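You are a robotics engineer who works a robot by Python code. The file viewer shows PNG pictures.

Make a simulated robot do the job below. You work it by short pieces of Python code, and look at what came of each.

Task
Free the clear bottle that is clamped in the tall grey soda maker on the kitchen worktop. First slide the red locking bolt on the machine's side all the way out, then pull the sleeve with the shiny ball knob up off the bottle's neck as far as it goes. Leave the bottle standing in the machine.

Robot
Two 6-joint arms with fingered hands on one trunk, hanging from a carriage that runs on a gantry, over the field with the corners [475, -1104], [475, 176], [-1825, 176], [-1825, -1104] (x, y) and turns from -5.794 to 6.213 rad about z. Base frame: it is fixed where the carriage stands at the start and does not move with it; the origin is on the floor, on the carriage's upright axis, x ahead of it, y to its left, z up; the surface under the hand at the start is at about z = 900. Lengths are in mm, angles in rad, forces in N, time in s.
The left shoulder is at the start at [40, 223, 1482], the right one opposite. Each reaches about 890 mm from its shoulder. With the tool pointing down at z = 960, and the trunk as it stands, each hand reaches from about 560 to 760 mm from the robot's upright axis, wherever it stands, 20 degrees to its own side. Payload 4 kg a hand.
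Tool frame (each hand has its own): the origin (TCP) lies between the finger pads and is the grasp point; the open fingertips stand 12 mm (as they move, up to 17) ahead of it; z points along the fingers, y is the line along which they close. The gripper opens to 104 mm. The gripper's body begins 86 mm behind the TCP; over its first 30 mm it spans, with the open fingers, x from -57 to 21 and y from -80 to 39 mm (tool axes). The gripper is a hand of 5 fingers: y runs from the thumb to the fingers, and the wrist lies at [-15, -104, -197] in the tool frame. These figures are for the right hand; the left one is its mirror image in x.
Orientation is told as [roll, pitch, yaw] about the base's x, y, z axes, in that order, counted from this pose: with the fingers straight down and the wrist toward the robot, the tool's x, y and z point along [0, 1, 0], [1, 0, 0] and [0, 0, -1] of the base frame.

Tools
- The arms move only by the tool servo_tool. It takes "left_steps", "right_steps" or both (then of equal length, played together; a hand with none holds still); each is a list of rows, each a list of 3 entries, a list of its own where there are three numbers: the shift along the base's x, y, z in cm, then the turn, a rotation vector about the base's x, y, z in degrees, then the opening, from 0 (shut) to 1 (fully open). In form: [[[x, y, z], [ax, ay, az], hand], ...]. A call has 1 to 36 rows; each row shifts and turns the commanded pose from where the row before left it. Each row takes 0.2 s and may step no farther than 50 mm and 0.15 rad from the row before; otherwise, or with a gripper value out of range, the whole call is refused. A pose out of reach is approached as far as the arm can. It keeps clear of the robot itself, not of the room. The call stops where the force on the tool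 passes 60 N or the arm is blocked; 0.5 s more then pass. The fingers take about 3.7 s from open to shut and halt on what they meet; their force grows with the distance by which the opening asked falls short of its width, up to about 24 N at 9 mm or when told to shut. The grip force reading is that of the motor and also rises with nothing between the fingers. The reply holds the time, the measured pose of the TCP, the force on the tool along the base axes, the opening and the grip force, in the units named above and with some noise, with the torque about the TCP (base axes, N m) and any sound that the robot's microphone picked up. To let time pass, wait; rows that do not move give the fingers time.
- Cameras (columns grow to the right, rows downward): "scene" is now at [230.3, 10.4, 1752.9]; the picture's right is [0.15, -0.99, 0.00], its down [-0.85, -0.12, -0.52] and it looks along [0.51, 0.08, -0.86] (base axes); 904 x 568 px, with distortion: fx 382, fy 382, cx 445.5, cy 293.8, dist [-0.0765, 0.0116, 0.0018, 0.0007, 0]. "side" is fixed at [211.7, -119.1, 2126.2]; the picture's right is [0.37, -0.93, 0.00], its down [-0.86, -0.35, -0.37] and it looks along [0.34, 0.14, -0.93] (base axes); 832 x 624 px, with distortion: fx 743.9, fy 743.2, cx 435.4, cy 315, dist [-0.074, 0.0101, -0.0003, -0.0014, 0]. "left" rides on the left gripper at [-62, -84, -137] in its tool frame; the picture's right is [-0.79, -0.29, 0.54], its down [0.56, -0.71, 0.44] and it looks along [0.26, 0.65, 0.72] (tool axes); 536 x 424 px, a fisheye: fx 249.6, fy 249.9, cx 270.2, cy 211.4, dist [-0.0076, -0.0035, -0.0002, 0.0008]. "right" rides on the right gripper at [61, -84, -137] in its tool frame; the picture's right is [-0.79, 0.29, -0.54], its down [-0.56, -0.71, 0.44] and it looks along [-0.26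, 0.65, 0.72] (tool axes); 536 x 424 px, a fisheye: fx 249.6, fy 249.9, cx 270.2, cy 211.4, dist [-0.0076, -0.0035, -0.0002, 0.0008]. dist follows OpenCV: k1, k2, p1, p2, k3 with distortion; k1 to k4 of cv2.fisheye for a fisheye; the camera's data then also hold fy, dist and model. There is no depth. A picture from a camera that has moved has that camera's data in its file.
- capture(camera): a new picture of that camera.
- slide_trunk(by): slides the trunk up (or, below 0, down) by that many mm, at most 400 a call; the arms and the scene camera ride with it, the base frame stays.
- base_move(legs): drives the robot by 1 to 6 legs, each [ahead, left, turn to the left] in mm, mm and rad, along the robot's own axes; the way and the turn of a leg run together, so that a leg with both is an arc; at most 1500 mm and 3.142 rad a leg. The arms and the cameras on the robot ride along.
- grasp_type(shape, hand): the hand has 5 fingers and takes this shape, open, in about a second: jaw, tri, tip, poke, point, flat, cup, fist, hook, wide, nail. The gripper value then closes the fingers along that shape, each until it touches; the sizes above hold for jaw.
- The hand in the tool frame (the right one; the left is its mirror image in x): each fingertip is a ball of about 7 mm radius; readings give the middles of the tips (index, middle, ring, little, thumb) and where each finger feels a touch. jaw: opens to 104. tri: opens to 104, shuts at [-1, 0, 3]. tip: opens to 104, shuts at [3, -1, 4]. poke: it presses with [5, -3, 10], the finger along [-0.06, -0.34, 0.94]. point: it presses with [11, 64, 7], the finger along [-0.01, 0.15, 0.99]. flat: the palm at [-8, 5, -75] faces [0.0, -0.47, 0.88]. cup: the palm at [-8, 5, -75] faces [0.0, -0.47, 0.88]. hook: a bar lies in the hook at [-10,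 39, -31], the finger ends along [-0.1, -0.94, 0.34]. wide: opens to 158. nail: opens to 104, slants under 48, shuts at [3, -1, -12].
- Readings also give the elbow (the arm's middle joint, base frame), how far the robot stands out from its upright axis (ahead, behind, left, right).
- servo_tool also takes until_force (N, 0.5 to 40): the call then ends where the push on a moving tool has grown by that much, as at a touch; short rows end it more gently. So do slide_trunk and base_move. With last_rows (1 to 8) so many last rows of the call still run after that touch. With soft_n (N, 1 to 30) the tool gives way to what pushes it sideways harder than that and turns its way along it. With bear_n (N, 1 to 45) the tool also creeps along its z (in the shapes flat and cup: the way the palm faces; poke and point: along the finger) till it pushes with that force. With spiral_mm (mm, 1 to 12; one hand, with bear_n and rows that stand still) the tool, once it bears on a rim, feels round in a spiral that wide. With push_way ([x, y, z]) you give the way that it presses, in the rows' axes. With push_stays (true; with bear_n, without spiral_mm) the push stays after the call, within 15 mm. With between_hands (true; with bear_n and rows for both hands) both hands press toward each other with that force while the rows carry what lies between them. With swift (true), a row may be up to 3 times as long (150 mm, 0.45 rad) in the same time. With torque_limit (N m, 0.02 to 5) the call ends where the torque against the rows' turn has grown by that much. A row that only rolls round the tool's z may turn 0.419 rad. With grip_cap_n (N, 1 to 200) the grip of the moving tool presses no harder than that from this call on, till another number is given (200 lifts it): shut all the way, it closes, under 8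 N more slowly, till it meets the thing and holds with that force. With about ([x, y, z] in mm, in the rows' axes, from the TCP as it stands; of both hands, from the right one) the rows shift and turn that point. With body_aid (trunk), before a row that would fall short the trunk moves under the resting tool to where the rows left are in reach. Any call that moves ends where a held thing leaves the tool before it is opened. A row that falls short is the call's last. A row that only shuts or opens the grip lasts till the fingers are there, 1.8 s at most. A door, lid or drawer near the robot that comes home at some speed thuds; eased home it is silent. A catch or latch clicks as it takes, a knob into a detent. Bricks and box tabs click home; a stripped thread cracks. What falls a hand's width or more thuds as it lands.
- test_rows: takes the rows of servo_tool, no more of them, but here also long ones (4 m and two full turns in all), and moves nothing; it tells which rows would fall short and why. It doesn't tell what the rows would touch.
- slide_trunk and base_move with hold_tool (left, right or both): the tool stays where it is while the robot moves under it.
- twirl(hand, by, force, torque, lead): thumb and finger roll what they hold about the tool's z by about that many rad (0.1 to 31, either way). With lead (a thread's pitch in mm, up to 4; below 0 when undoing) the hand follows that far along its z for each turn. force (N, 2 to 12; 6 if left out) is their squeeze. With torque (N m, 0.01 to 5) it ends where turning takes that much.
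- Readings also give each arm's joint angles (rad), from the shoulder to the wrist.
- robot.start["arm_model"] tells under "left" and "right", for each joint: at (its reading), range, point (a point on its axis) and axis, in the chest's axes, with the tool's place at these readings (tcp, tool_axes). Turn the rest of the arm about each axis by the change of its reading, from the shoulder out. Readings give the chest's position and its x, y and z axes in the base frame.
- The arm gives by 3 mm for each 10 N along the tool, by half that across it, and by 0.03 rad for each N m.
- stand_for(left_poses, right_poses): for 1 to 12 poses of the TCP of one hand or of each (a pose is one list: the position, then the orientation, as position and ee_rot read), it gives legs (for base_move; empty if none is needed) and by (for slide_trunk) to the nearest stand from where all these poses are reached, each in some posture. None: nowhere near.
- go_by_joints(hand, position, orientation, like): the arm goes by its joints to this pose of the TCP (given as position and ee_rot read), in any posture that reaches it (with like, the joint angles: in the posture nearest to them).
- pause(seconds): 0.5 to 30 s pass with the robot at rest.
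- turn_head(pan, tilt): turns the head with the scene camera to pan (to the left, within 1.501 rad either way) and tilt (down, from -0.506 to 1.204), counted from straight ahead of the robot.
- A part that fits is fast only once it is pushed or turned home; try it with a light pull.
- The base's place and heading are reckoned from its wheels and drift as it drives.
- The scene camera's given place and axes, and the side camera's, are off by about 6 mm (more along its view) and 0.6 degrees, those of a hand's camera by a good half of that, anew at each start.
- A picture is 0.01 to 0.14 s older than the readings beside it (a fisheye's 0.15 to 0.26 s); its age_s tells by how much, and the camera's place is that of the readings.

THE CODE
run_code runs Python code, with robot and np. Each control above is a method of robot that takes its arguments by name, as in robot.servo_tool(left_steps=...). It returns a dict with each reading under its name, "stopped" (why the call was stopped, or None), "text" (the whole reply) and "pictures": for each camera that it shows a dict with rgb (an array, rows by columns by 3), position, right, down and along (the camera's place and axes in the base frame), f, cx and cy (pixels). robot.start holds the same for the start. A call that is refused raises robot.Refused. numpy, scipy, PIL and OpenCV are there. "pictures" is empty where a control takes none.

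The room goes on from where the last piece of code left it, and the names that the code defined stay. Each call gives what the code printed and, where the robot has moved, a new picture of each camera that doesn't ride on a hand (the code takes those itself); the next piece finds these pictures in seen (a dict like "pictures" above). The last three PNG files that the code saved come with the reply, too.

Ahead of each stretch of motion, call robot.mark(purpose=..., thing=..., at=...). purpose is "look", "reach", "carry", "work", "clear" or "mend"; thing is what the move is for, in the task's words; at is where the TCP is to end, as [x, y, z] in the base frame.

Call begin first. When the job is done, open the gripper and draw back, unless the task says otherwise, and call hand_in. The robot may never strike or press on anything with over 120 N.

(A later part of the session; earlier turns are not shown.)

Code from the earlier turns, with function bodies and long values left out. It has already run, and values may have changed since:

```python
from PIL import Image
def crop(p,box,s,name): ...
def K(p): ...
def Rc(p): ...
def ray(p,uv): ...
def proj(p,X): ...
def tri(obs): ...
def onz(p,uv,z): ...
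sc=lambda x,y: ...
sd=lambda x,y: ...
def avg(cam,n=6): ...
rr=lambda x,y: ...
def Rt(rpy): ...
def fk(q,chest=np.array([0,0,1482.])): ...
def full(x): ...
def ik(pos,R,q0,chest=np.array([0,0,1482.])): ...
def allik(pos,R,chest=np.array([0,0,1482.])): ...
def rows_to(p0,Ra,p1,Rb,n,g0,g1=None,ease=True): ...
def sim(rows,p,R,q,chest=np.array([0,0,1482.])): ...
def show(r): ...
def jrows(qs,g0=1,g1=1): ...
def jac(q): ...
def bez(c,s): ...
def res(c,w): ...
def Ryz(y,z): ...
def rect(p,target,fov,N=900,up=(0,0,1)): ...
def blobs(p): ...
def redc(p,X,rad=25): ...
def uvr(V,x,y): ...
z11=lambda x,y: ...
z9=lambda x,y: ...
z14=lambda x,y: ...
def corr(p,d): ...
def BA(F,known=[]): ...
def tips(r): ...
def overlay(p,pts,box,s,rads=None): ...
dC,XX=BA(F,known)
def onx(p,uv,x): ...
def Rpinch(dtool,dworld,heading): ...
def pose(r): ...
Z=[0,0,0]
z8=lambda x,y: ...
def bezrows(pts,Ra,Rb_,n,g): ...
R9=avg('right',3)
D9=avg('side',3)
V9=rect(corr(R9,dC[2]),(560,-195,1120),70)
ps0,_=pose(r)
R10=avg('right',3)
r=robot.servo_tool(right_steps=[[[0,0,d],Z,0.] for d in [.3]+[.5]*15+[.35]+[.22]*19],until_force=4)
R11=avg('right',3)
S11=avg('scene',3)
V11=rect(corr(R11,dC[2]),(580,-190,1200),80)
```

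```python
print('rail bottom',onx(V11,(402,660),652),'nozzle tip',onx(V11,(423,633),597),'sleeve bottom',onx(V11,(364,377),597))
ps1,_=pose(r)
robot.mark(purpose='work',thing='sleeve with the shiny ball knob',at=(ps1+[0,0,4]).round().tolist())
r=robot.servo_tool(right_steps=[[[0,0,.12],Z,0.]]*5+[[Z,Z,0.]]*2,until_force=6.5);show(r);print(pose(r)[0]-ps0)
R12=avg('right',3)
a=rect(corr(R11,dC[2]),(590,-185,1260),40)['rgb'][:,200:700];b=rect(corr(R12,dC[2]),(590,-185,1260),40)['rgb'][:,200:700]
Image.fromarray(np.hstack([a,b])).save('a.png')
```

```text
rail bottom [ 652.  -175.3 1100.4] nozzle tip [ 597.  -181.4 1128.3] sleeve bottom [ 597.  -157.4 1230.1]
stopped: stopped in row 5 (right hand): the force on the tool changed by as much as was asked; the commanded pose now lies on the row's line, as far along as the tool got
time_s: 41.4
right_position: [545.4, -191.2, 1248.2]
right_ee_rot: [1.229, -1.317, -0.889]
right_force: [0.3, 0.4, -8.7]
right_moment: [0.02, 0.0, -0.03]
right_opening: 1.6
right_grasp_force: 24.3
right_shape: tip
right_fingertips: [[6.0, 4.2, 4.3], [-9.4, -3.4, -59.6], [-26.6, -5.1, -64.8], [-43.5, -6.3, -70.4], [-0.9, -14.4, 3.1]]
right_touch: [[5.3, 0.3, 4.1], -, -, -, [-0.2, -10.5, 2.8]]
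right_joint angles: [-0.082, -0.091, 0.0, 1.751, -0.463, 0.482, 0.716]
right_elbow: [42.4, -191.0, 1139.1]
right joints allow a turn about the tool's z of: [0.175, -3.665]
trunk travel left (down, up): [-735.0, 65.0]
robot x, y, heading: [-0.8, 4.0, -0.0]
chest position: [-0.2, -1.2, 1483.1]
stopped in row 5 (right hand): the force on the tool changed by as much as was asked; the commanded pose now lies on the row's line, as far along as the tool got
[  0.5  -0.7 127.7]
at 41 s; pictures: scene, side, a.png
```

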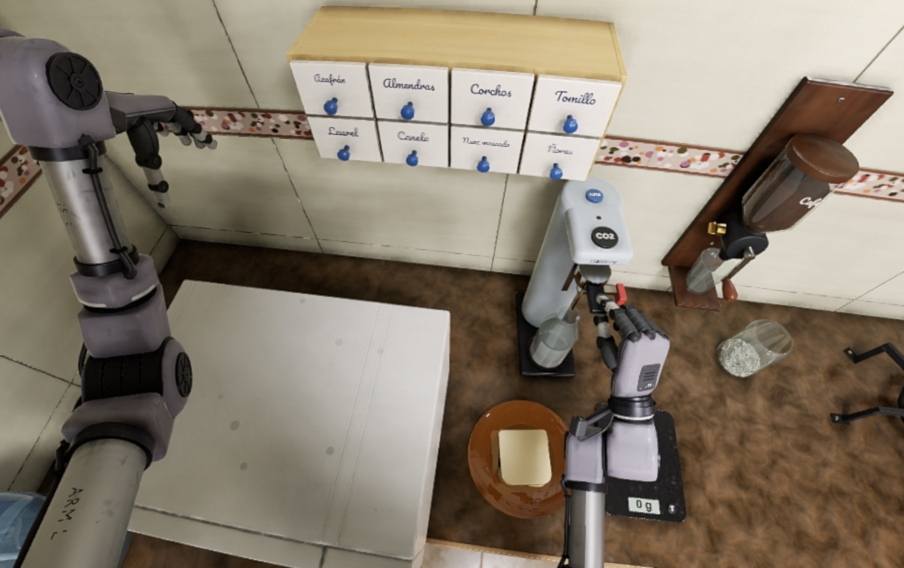

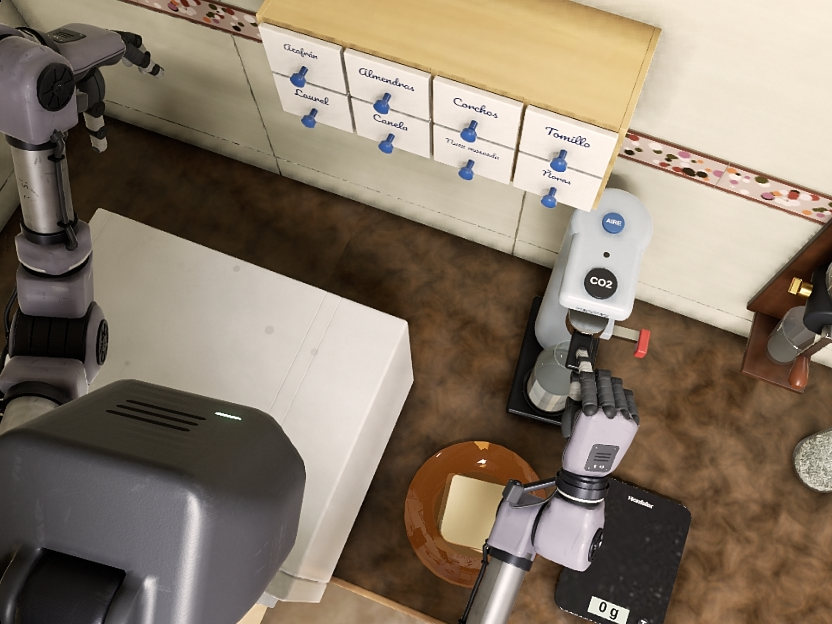

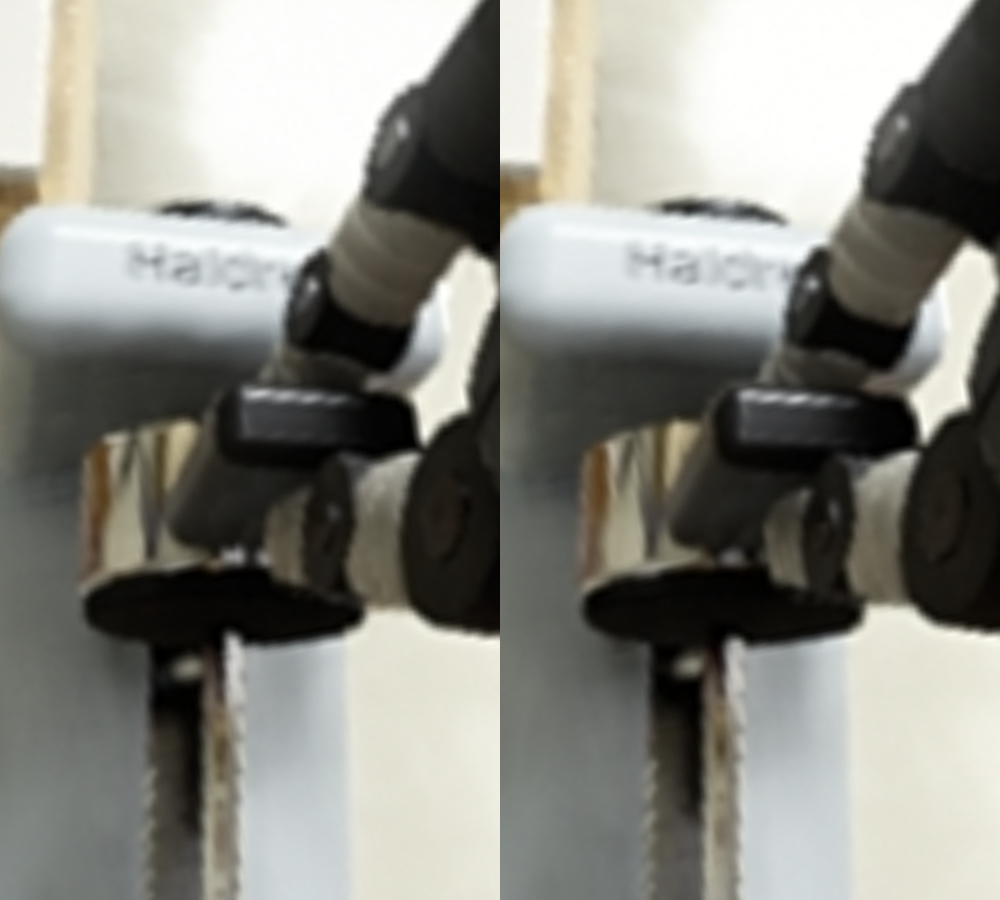

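```python
p,R=pose(r);out=p+np.array([-110,-45,0])
robot.mark(purpose='clear',thing='sleeve with the shiny ball knob',at=out.round().tolist())
r=robot.servo_tool(right_steps=[[Z,Z,.45]]);show(r)
R13=avg('right',3)
c=rect(corr(R13,dC[2]),(590,-185,1260),40)['rgb'][:,200:700]
Image.fromarray(np.hstack([b,c])).save('a.png')
p,R=pose(r)
print(robot.test_rows(right_steps=rows_to(p,R,out,R,8,.45,1))['text'])
```

```text
stopped: None
time_s: 43.8
right_position: [545.4, -191.1, 1247.9]
right_ee_rot: [1.229, -1.317, -0.889]
right_force: [-0.4, -0.6, 0.3]
right_mean force: [0.12, 0.08, -1.78]
right_moment: [0.01, 0.0, 0.01]
right_opening: 47.1
right_grasp_force: 0.1
right_shape: tip
right_fingertips: [[7.6, 28.9, 4.3], [-9.7, -3.7, -46.7], [-25.9, -6.9, -55.2], [-41.4, -8.8, -62.0], [-0.3, -31.9, 3.3]]
right_joint angles: [-0.082, -0.091, 0.0, 1.751, -0.463, 0.483, 0.716]
right_elbow: [42.4, -191.0, 1139.1]
right joints allow a turn about the tool's z of: [0.175, -3.665]
trunk travel left (down, up): [-735.0, 65.0]
robot x, y, heading: [-0.8, 4.0, -0.0]
chest position: [0.1, -1.3, 1483.0]
every row is in reach
right fingertips at the last pose, as now bent (base frame): [[441.0, -234.0, 1279.0], [394.0, -261.0, 1247.0], [391.0, -278.0, 1241.0], [389.0, -295.0, 1236.0], [433.0, -230.0, 1218.0]]
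at 44 s; pictures: scene, side, a.png
```

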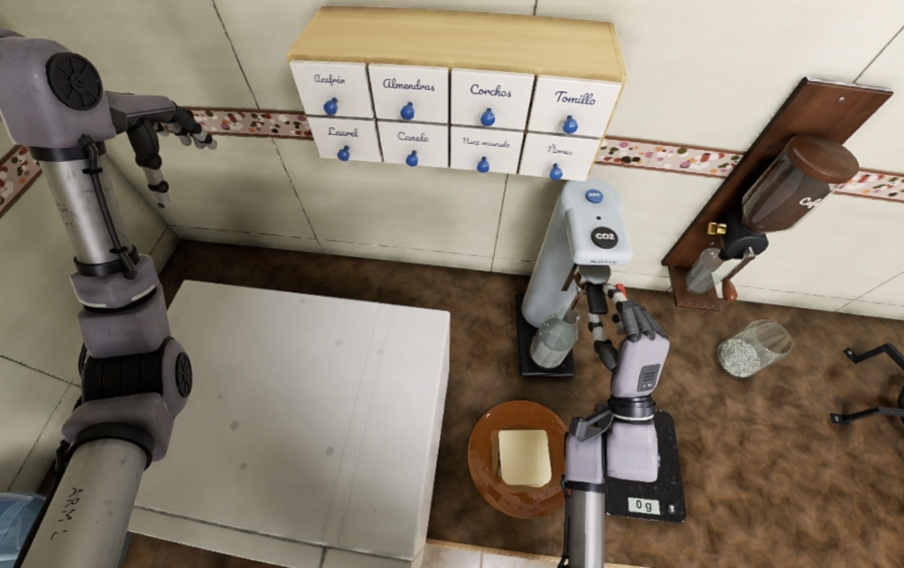

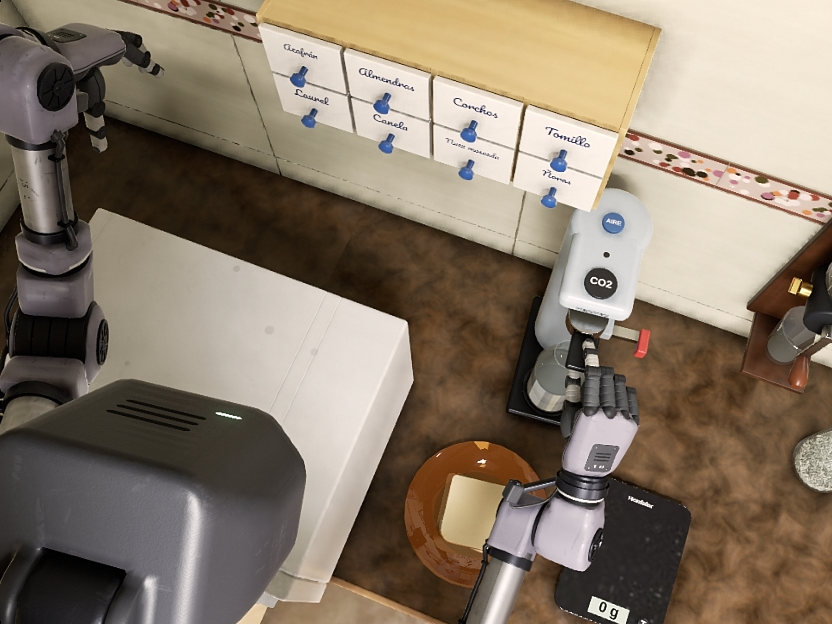

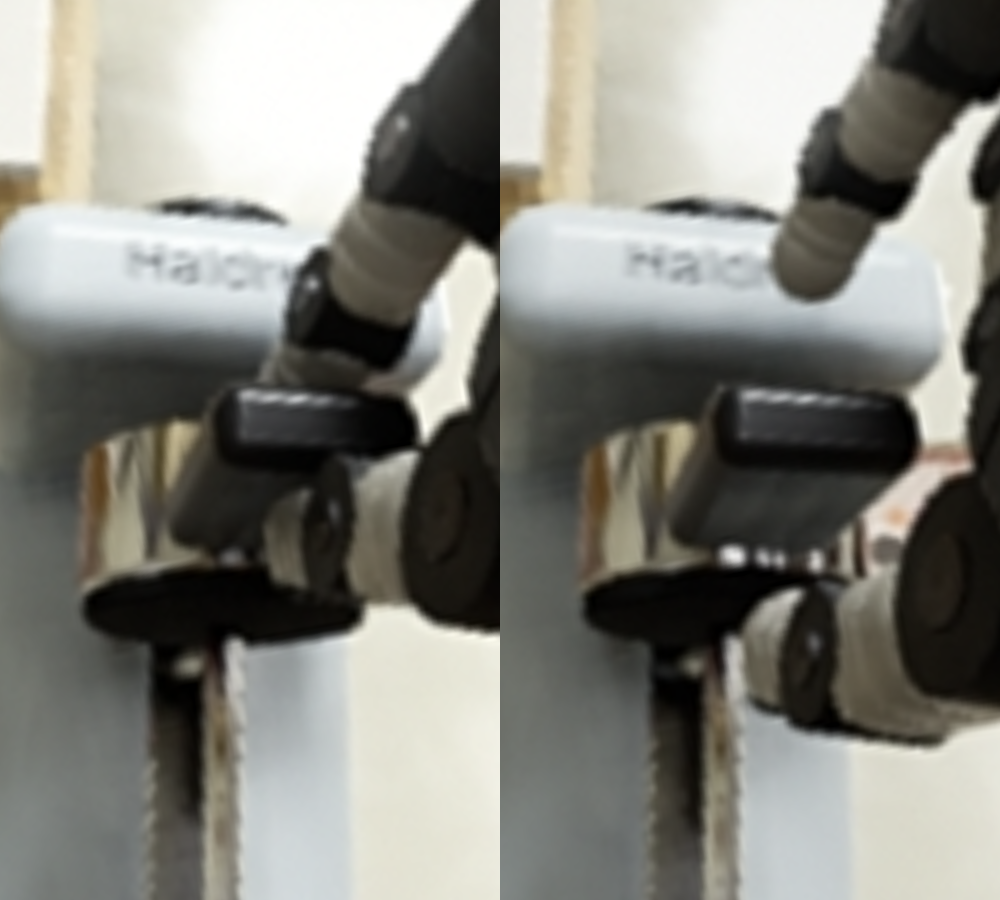

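```python
r=robot.servo_tool(right_steps=rows_to(p,R,out,R,9,.45,1));show(r)
R14=avg('right',3);S14=avg('scene',3);D14=avg('side',3)
V14=rect(corr(R14,dC[2]),(590,-190,1200),60)
Image.fromarray(V14['rgb']).save('a.png')
crop(S14,(480,160,660,390),5,'b.png');crop(D14,(480,170,680,440),5,'c.png')
print(redc(D9,(638,-274,1135)),redc(D14,(638,-274,1135)))
print(proj(V14,[[597,-181.4,1128.3],[597,-157.4,1230.1]]))
```

```text
stopped: None
time_s: 46.1
right_position: [436.2, -237.2, 1249.7]
right_ee_rot: [1.227, -1.318, -0.887]
right_force: [-0.3, 0.0, -0.4]
right_moment: [0.02, -0.01, -0.01]
right_opening: 96.1
right_grasp_force: 0.0
right_shape: tip
right_fingertips: [[10.6, 55.9, 3.7], [-9.7, -3.7, -46.7], [-25.9, -6.9, -55.2], [-41.4, -8.8, -62.0], [0.2, -57.9, 2.8]]
right_joint angles: [-0.419, 0.065, 0.0, 2.049, -0.216, 0.504, 0.6]
right_elbow: [-73.9, -243.8, 1156.3]
right joints allow a turn about the tool's z of: [0.349, -3.665]
trunk travel left (down, up): [-735.0, 65.0]
robot x, y, heading: [-0.8, 4.0, -0.0]
chest position: [0.1, -1.3, 1483.0]
(np.float64(642.6949685534591), np.float64(343.29245283018867)) (np.float64(642.520634920635), np.float64(343.4507936507936))
[[430.46 622.12]
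 [374.21 379.7 ]]
at 46 s; pictures: scene, side, a.png, b.png, c.png
```

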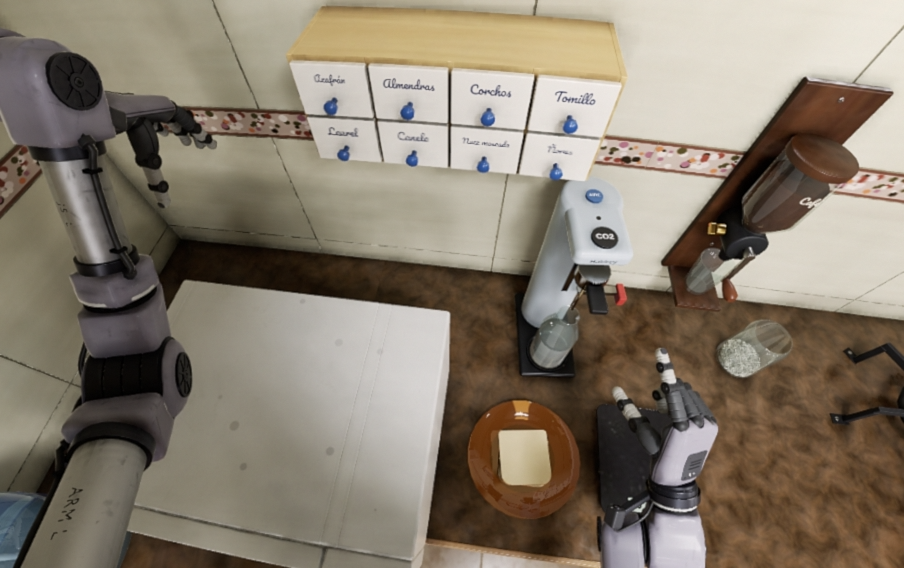

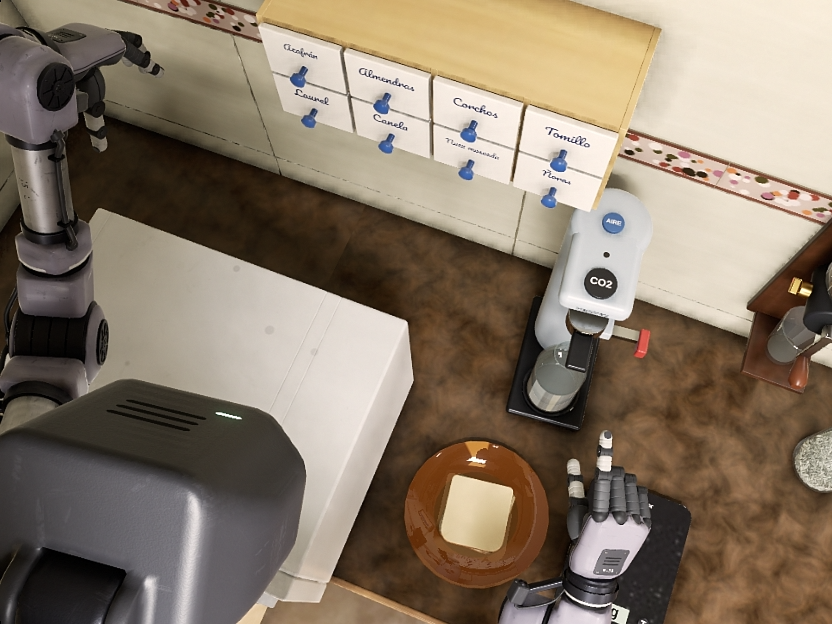

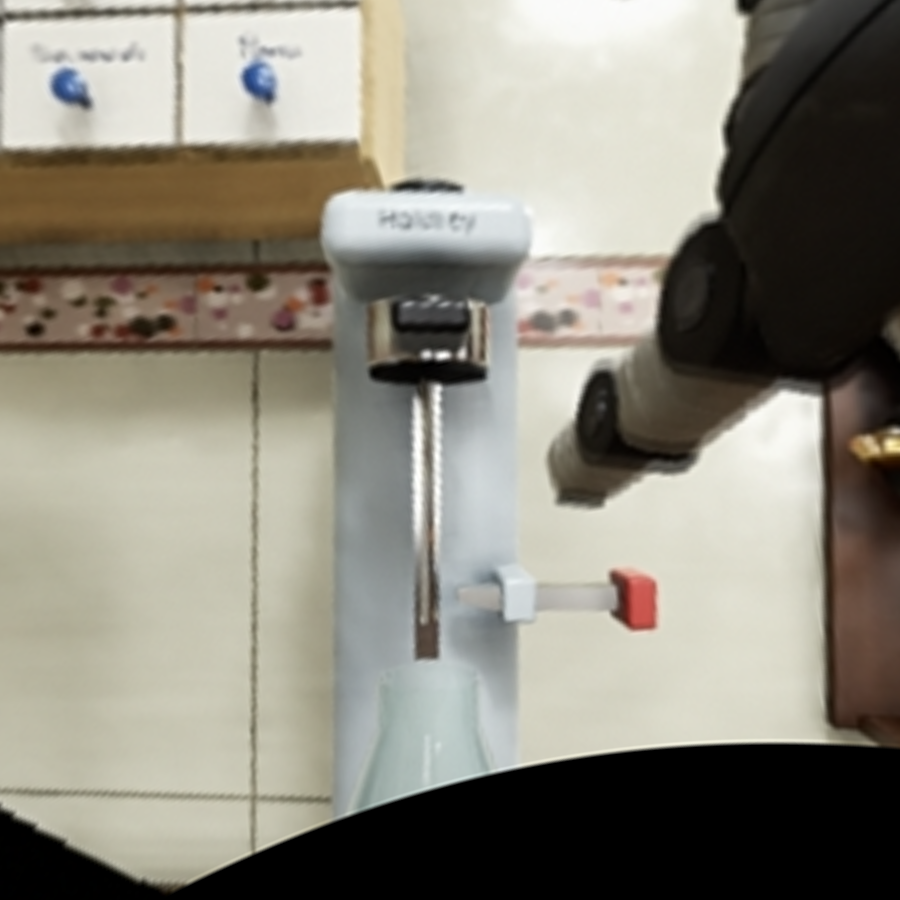

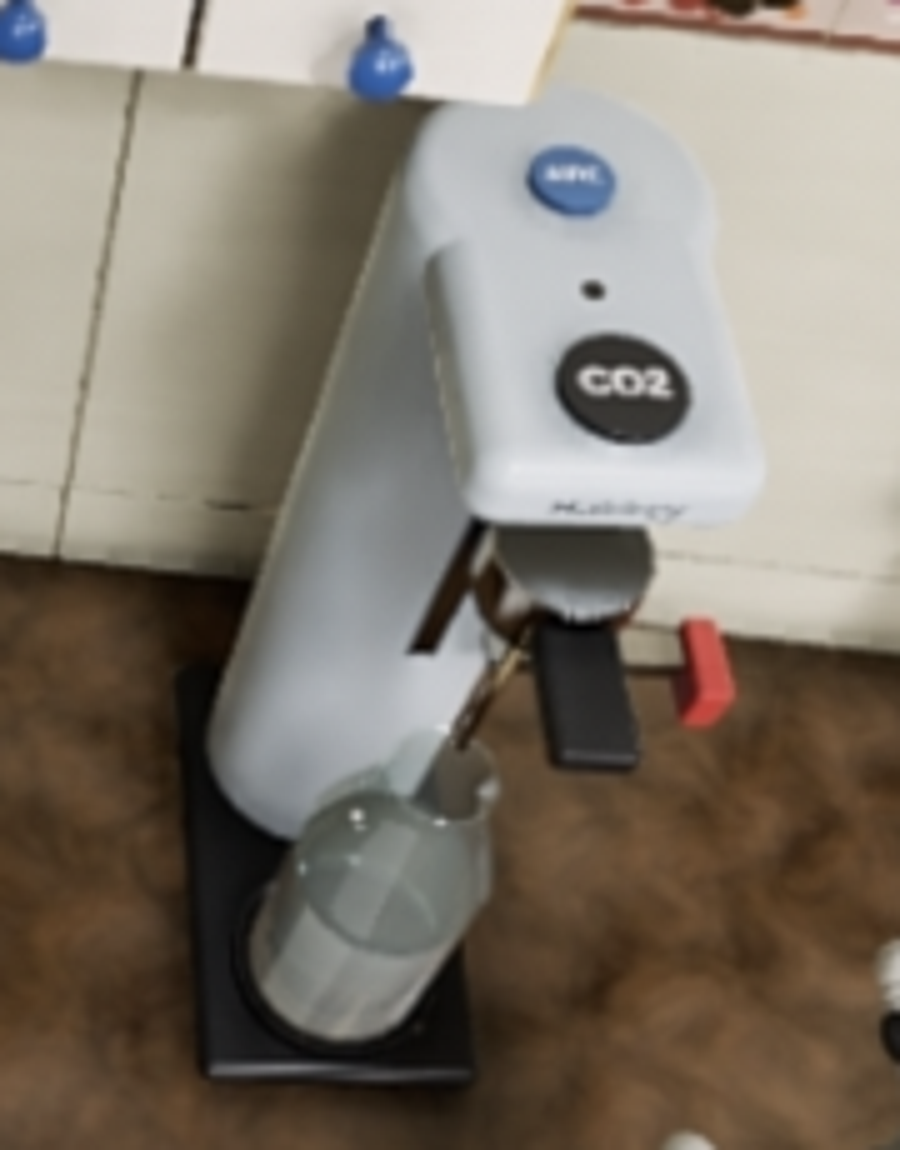

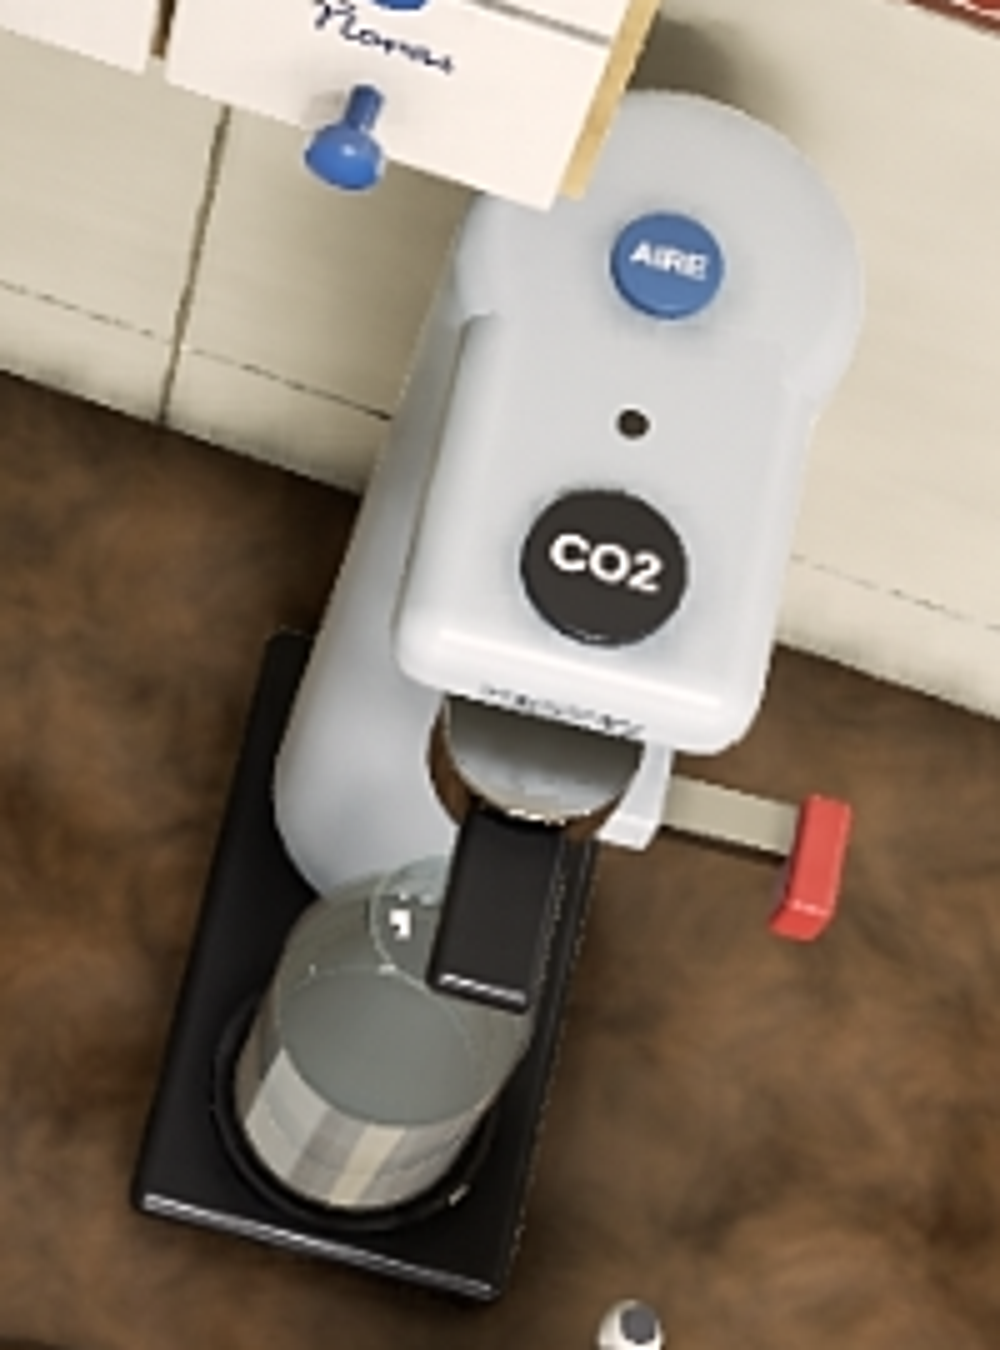

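Request:
hand_in()

```text
Handed in.
```

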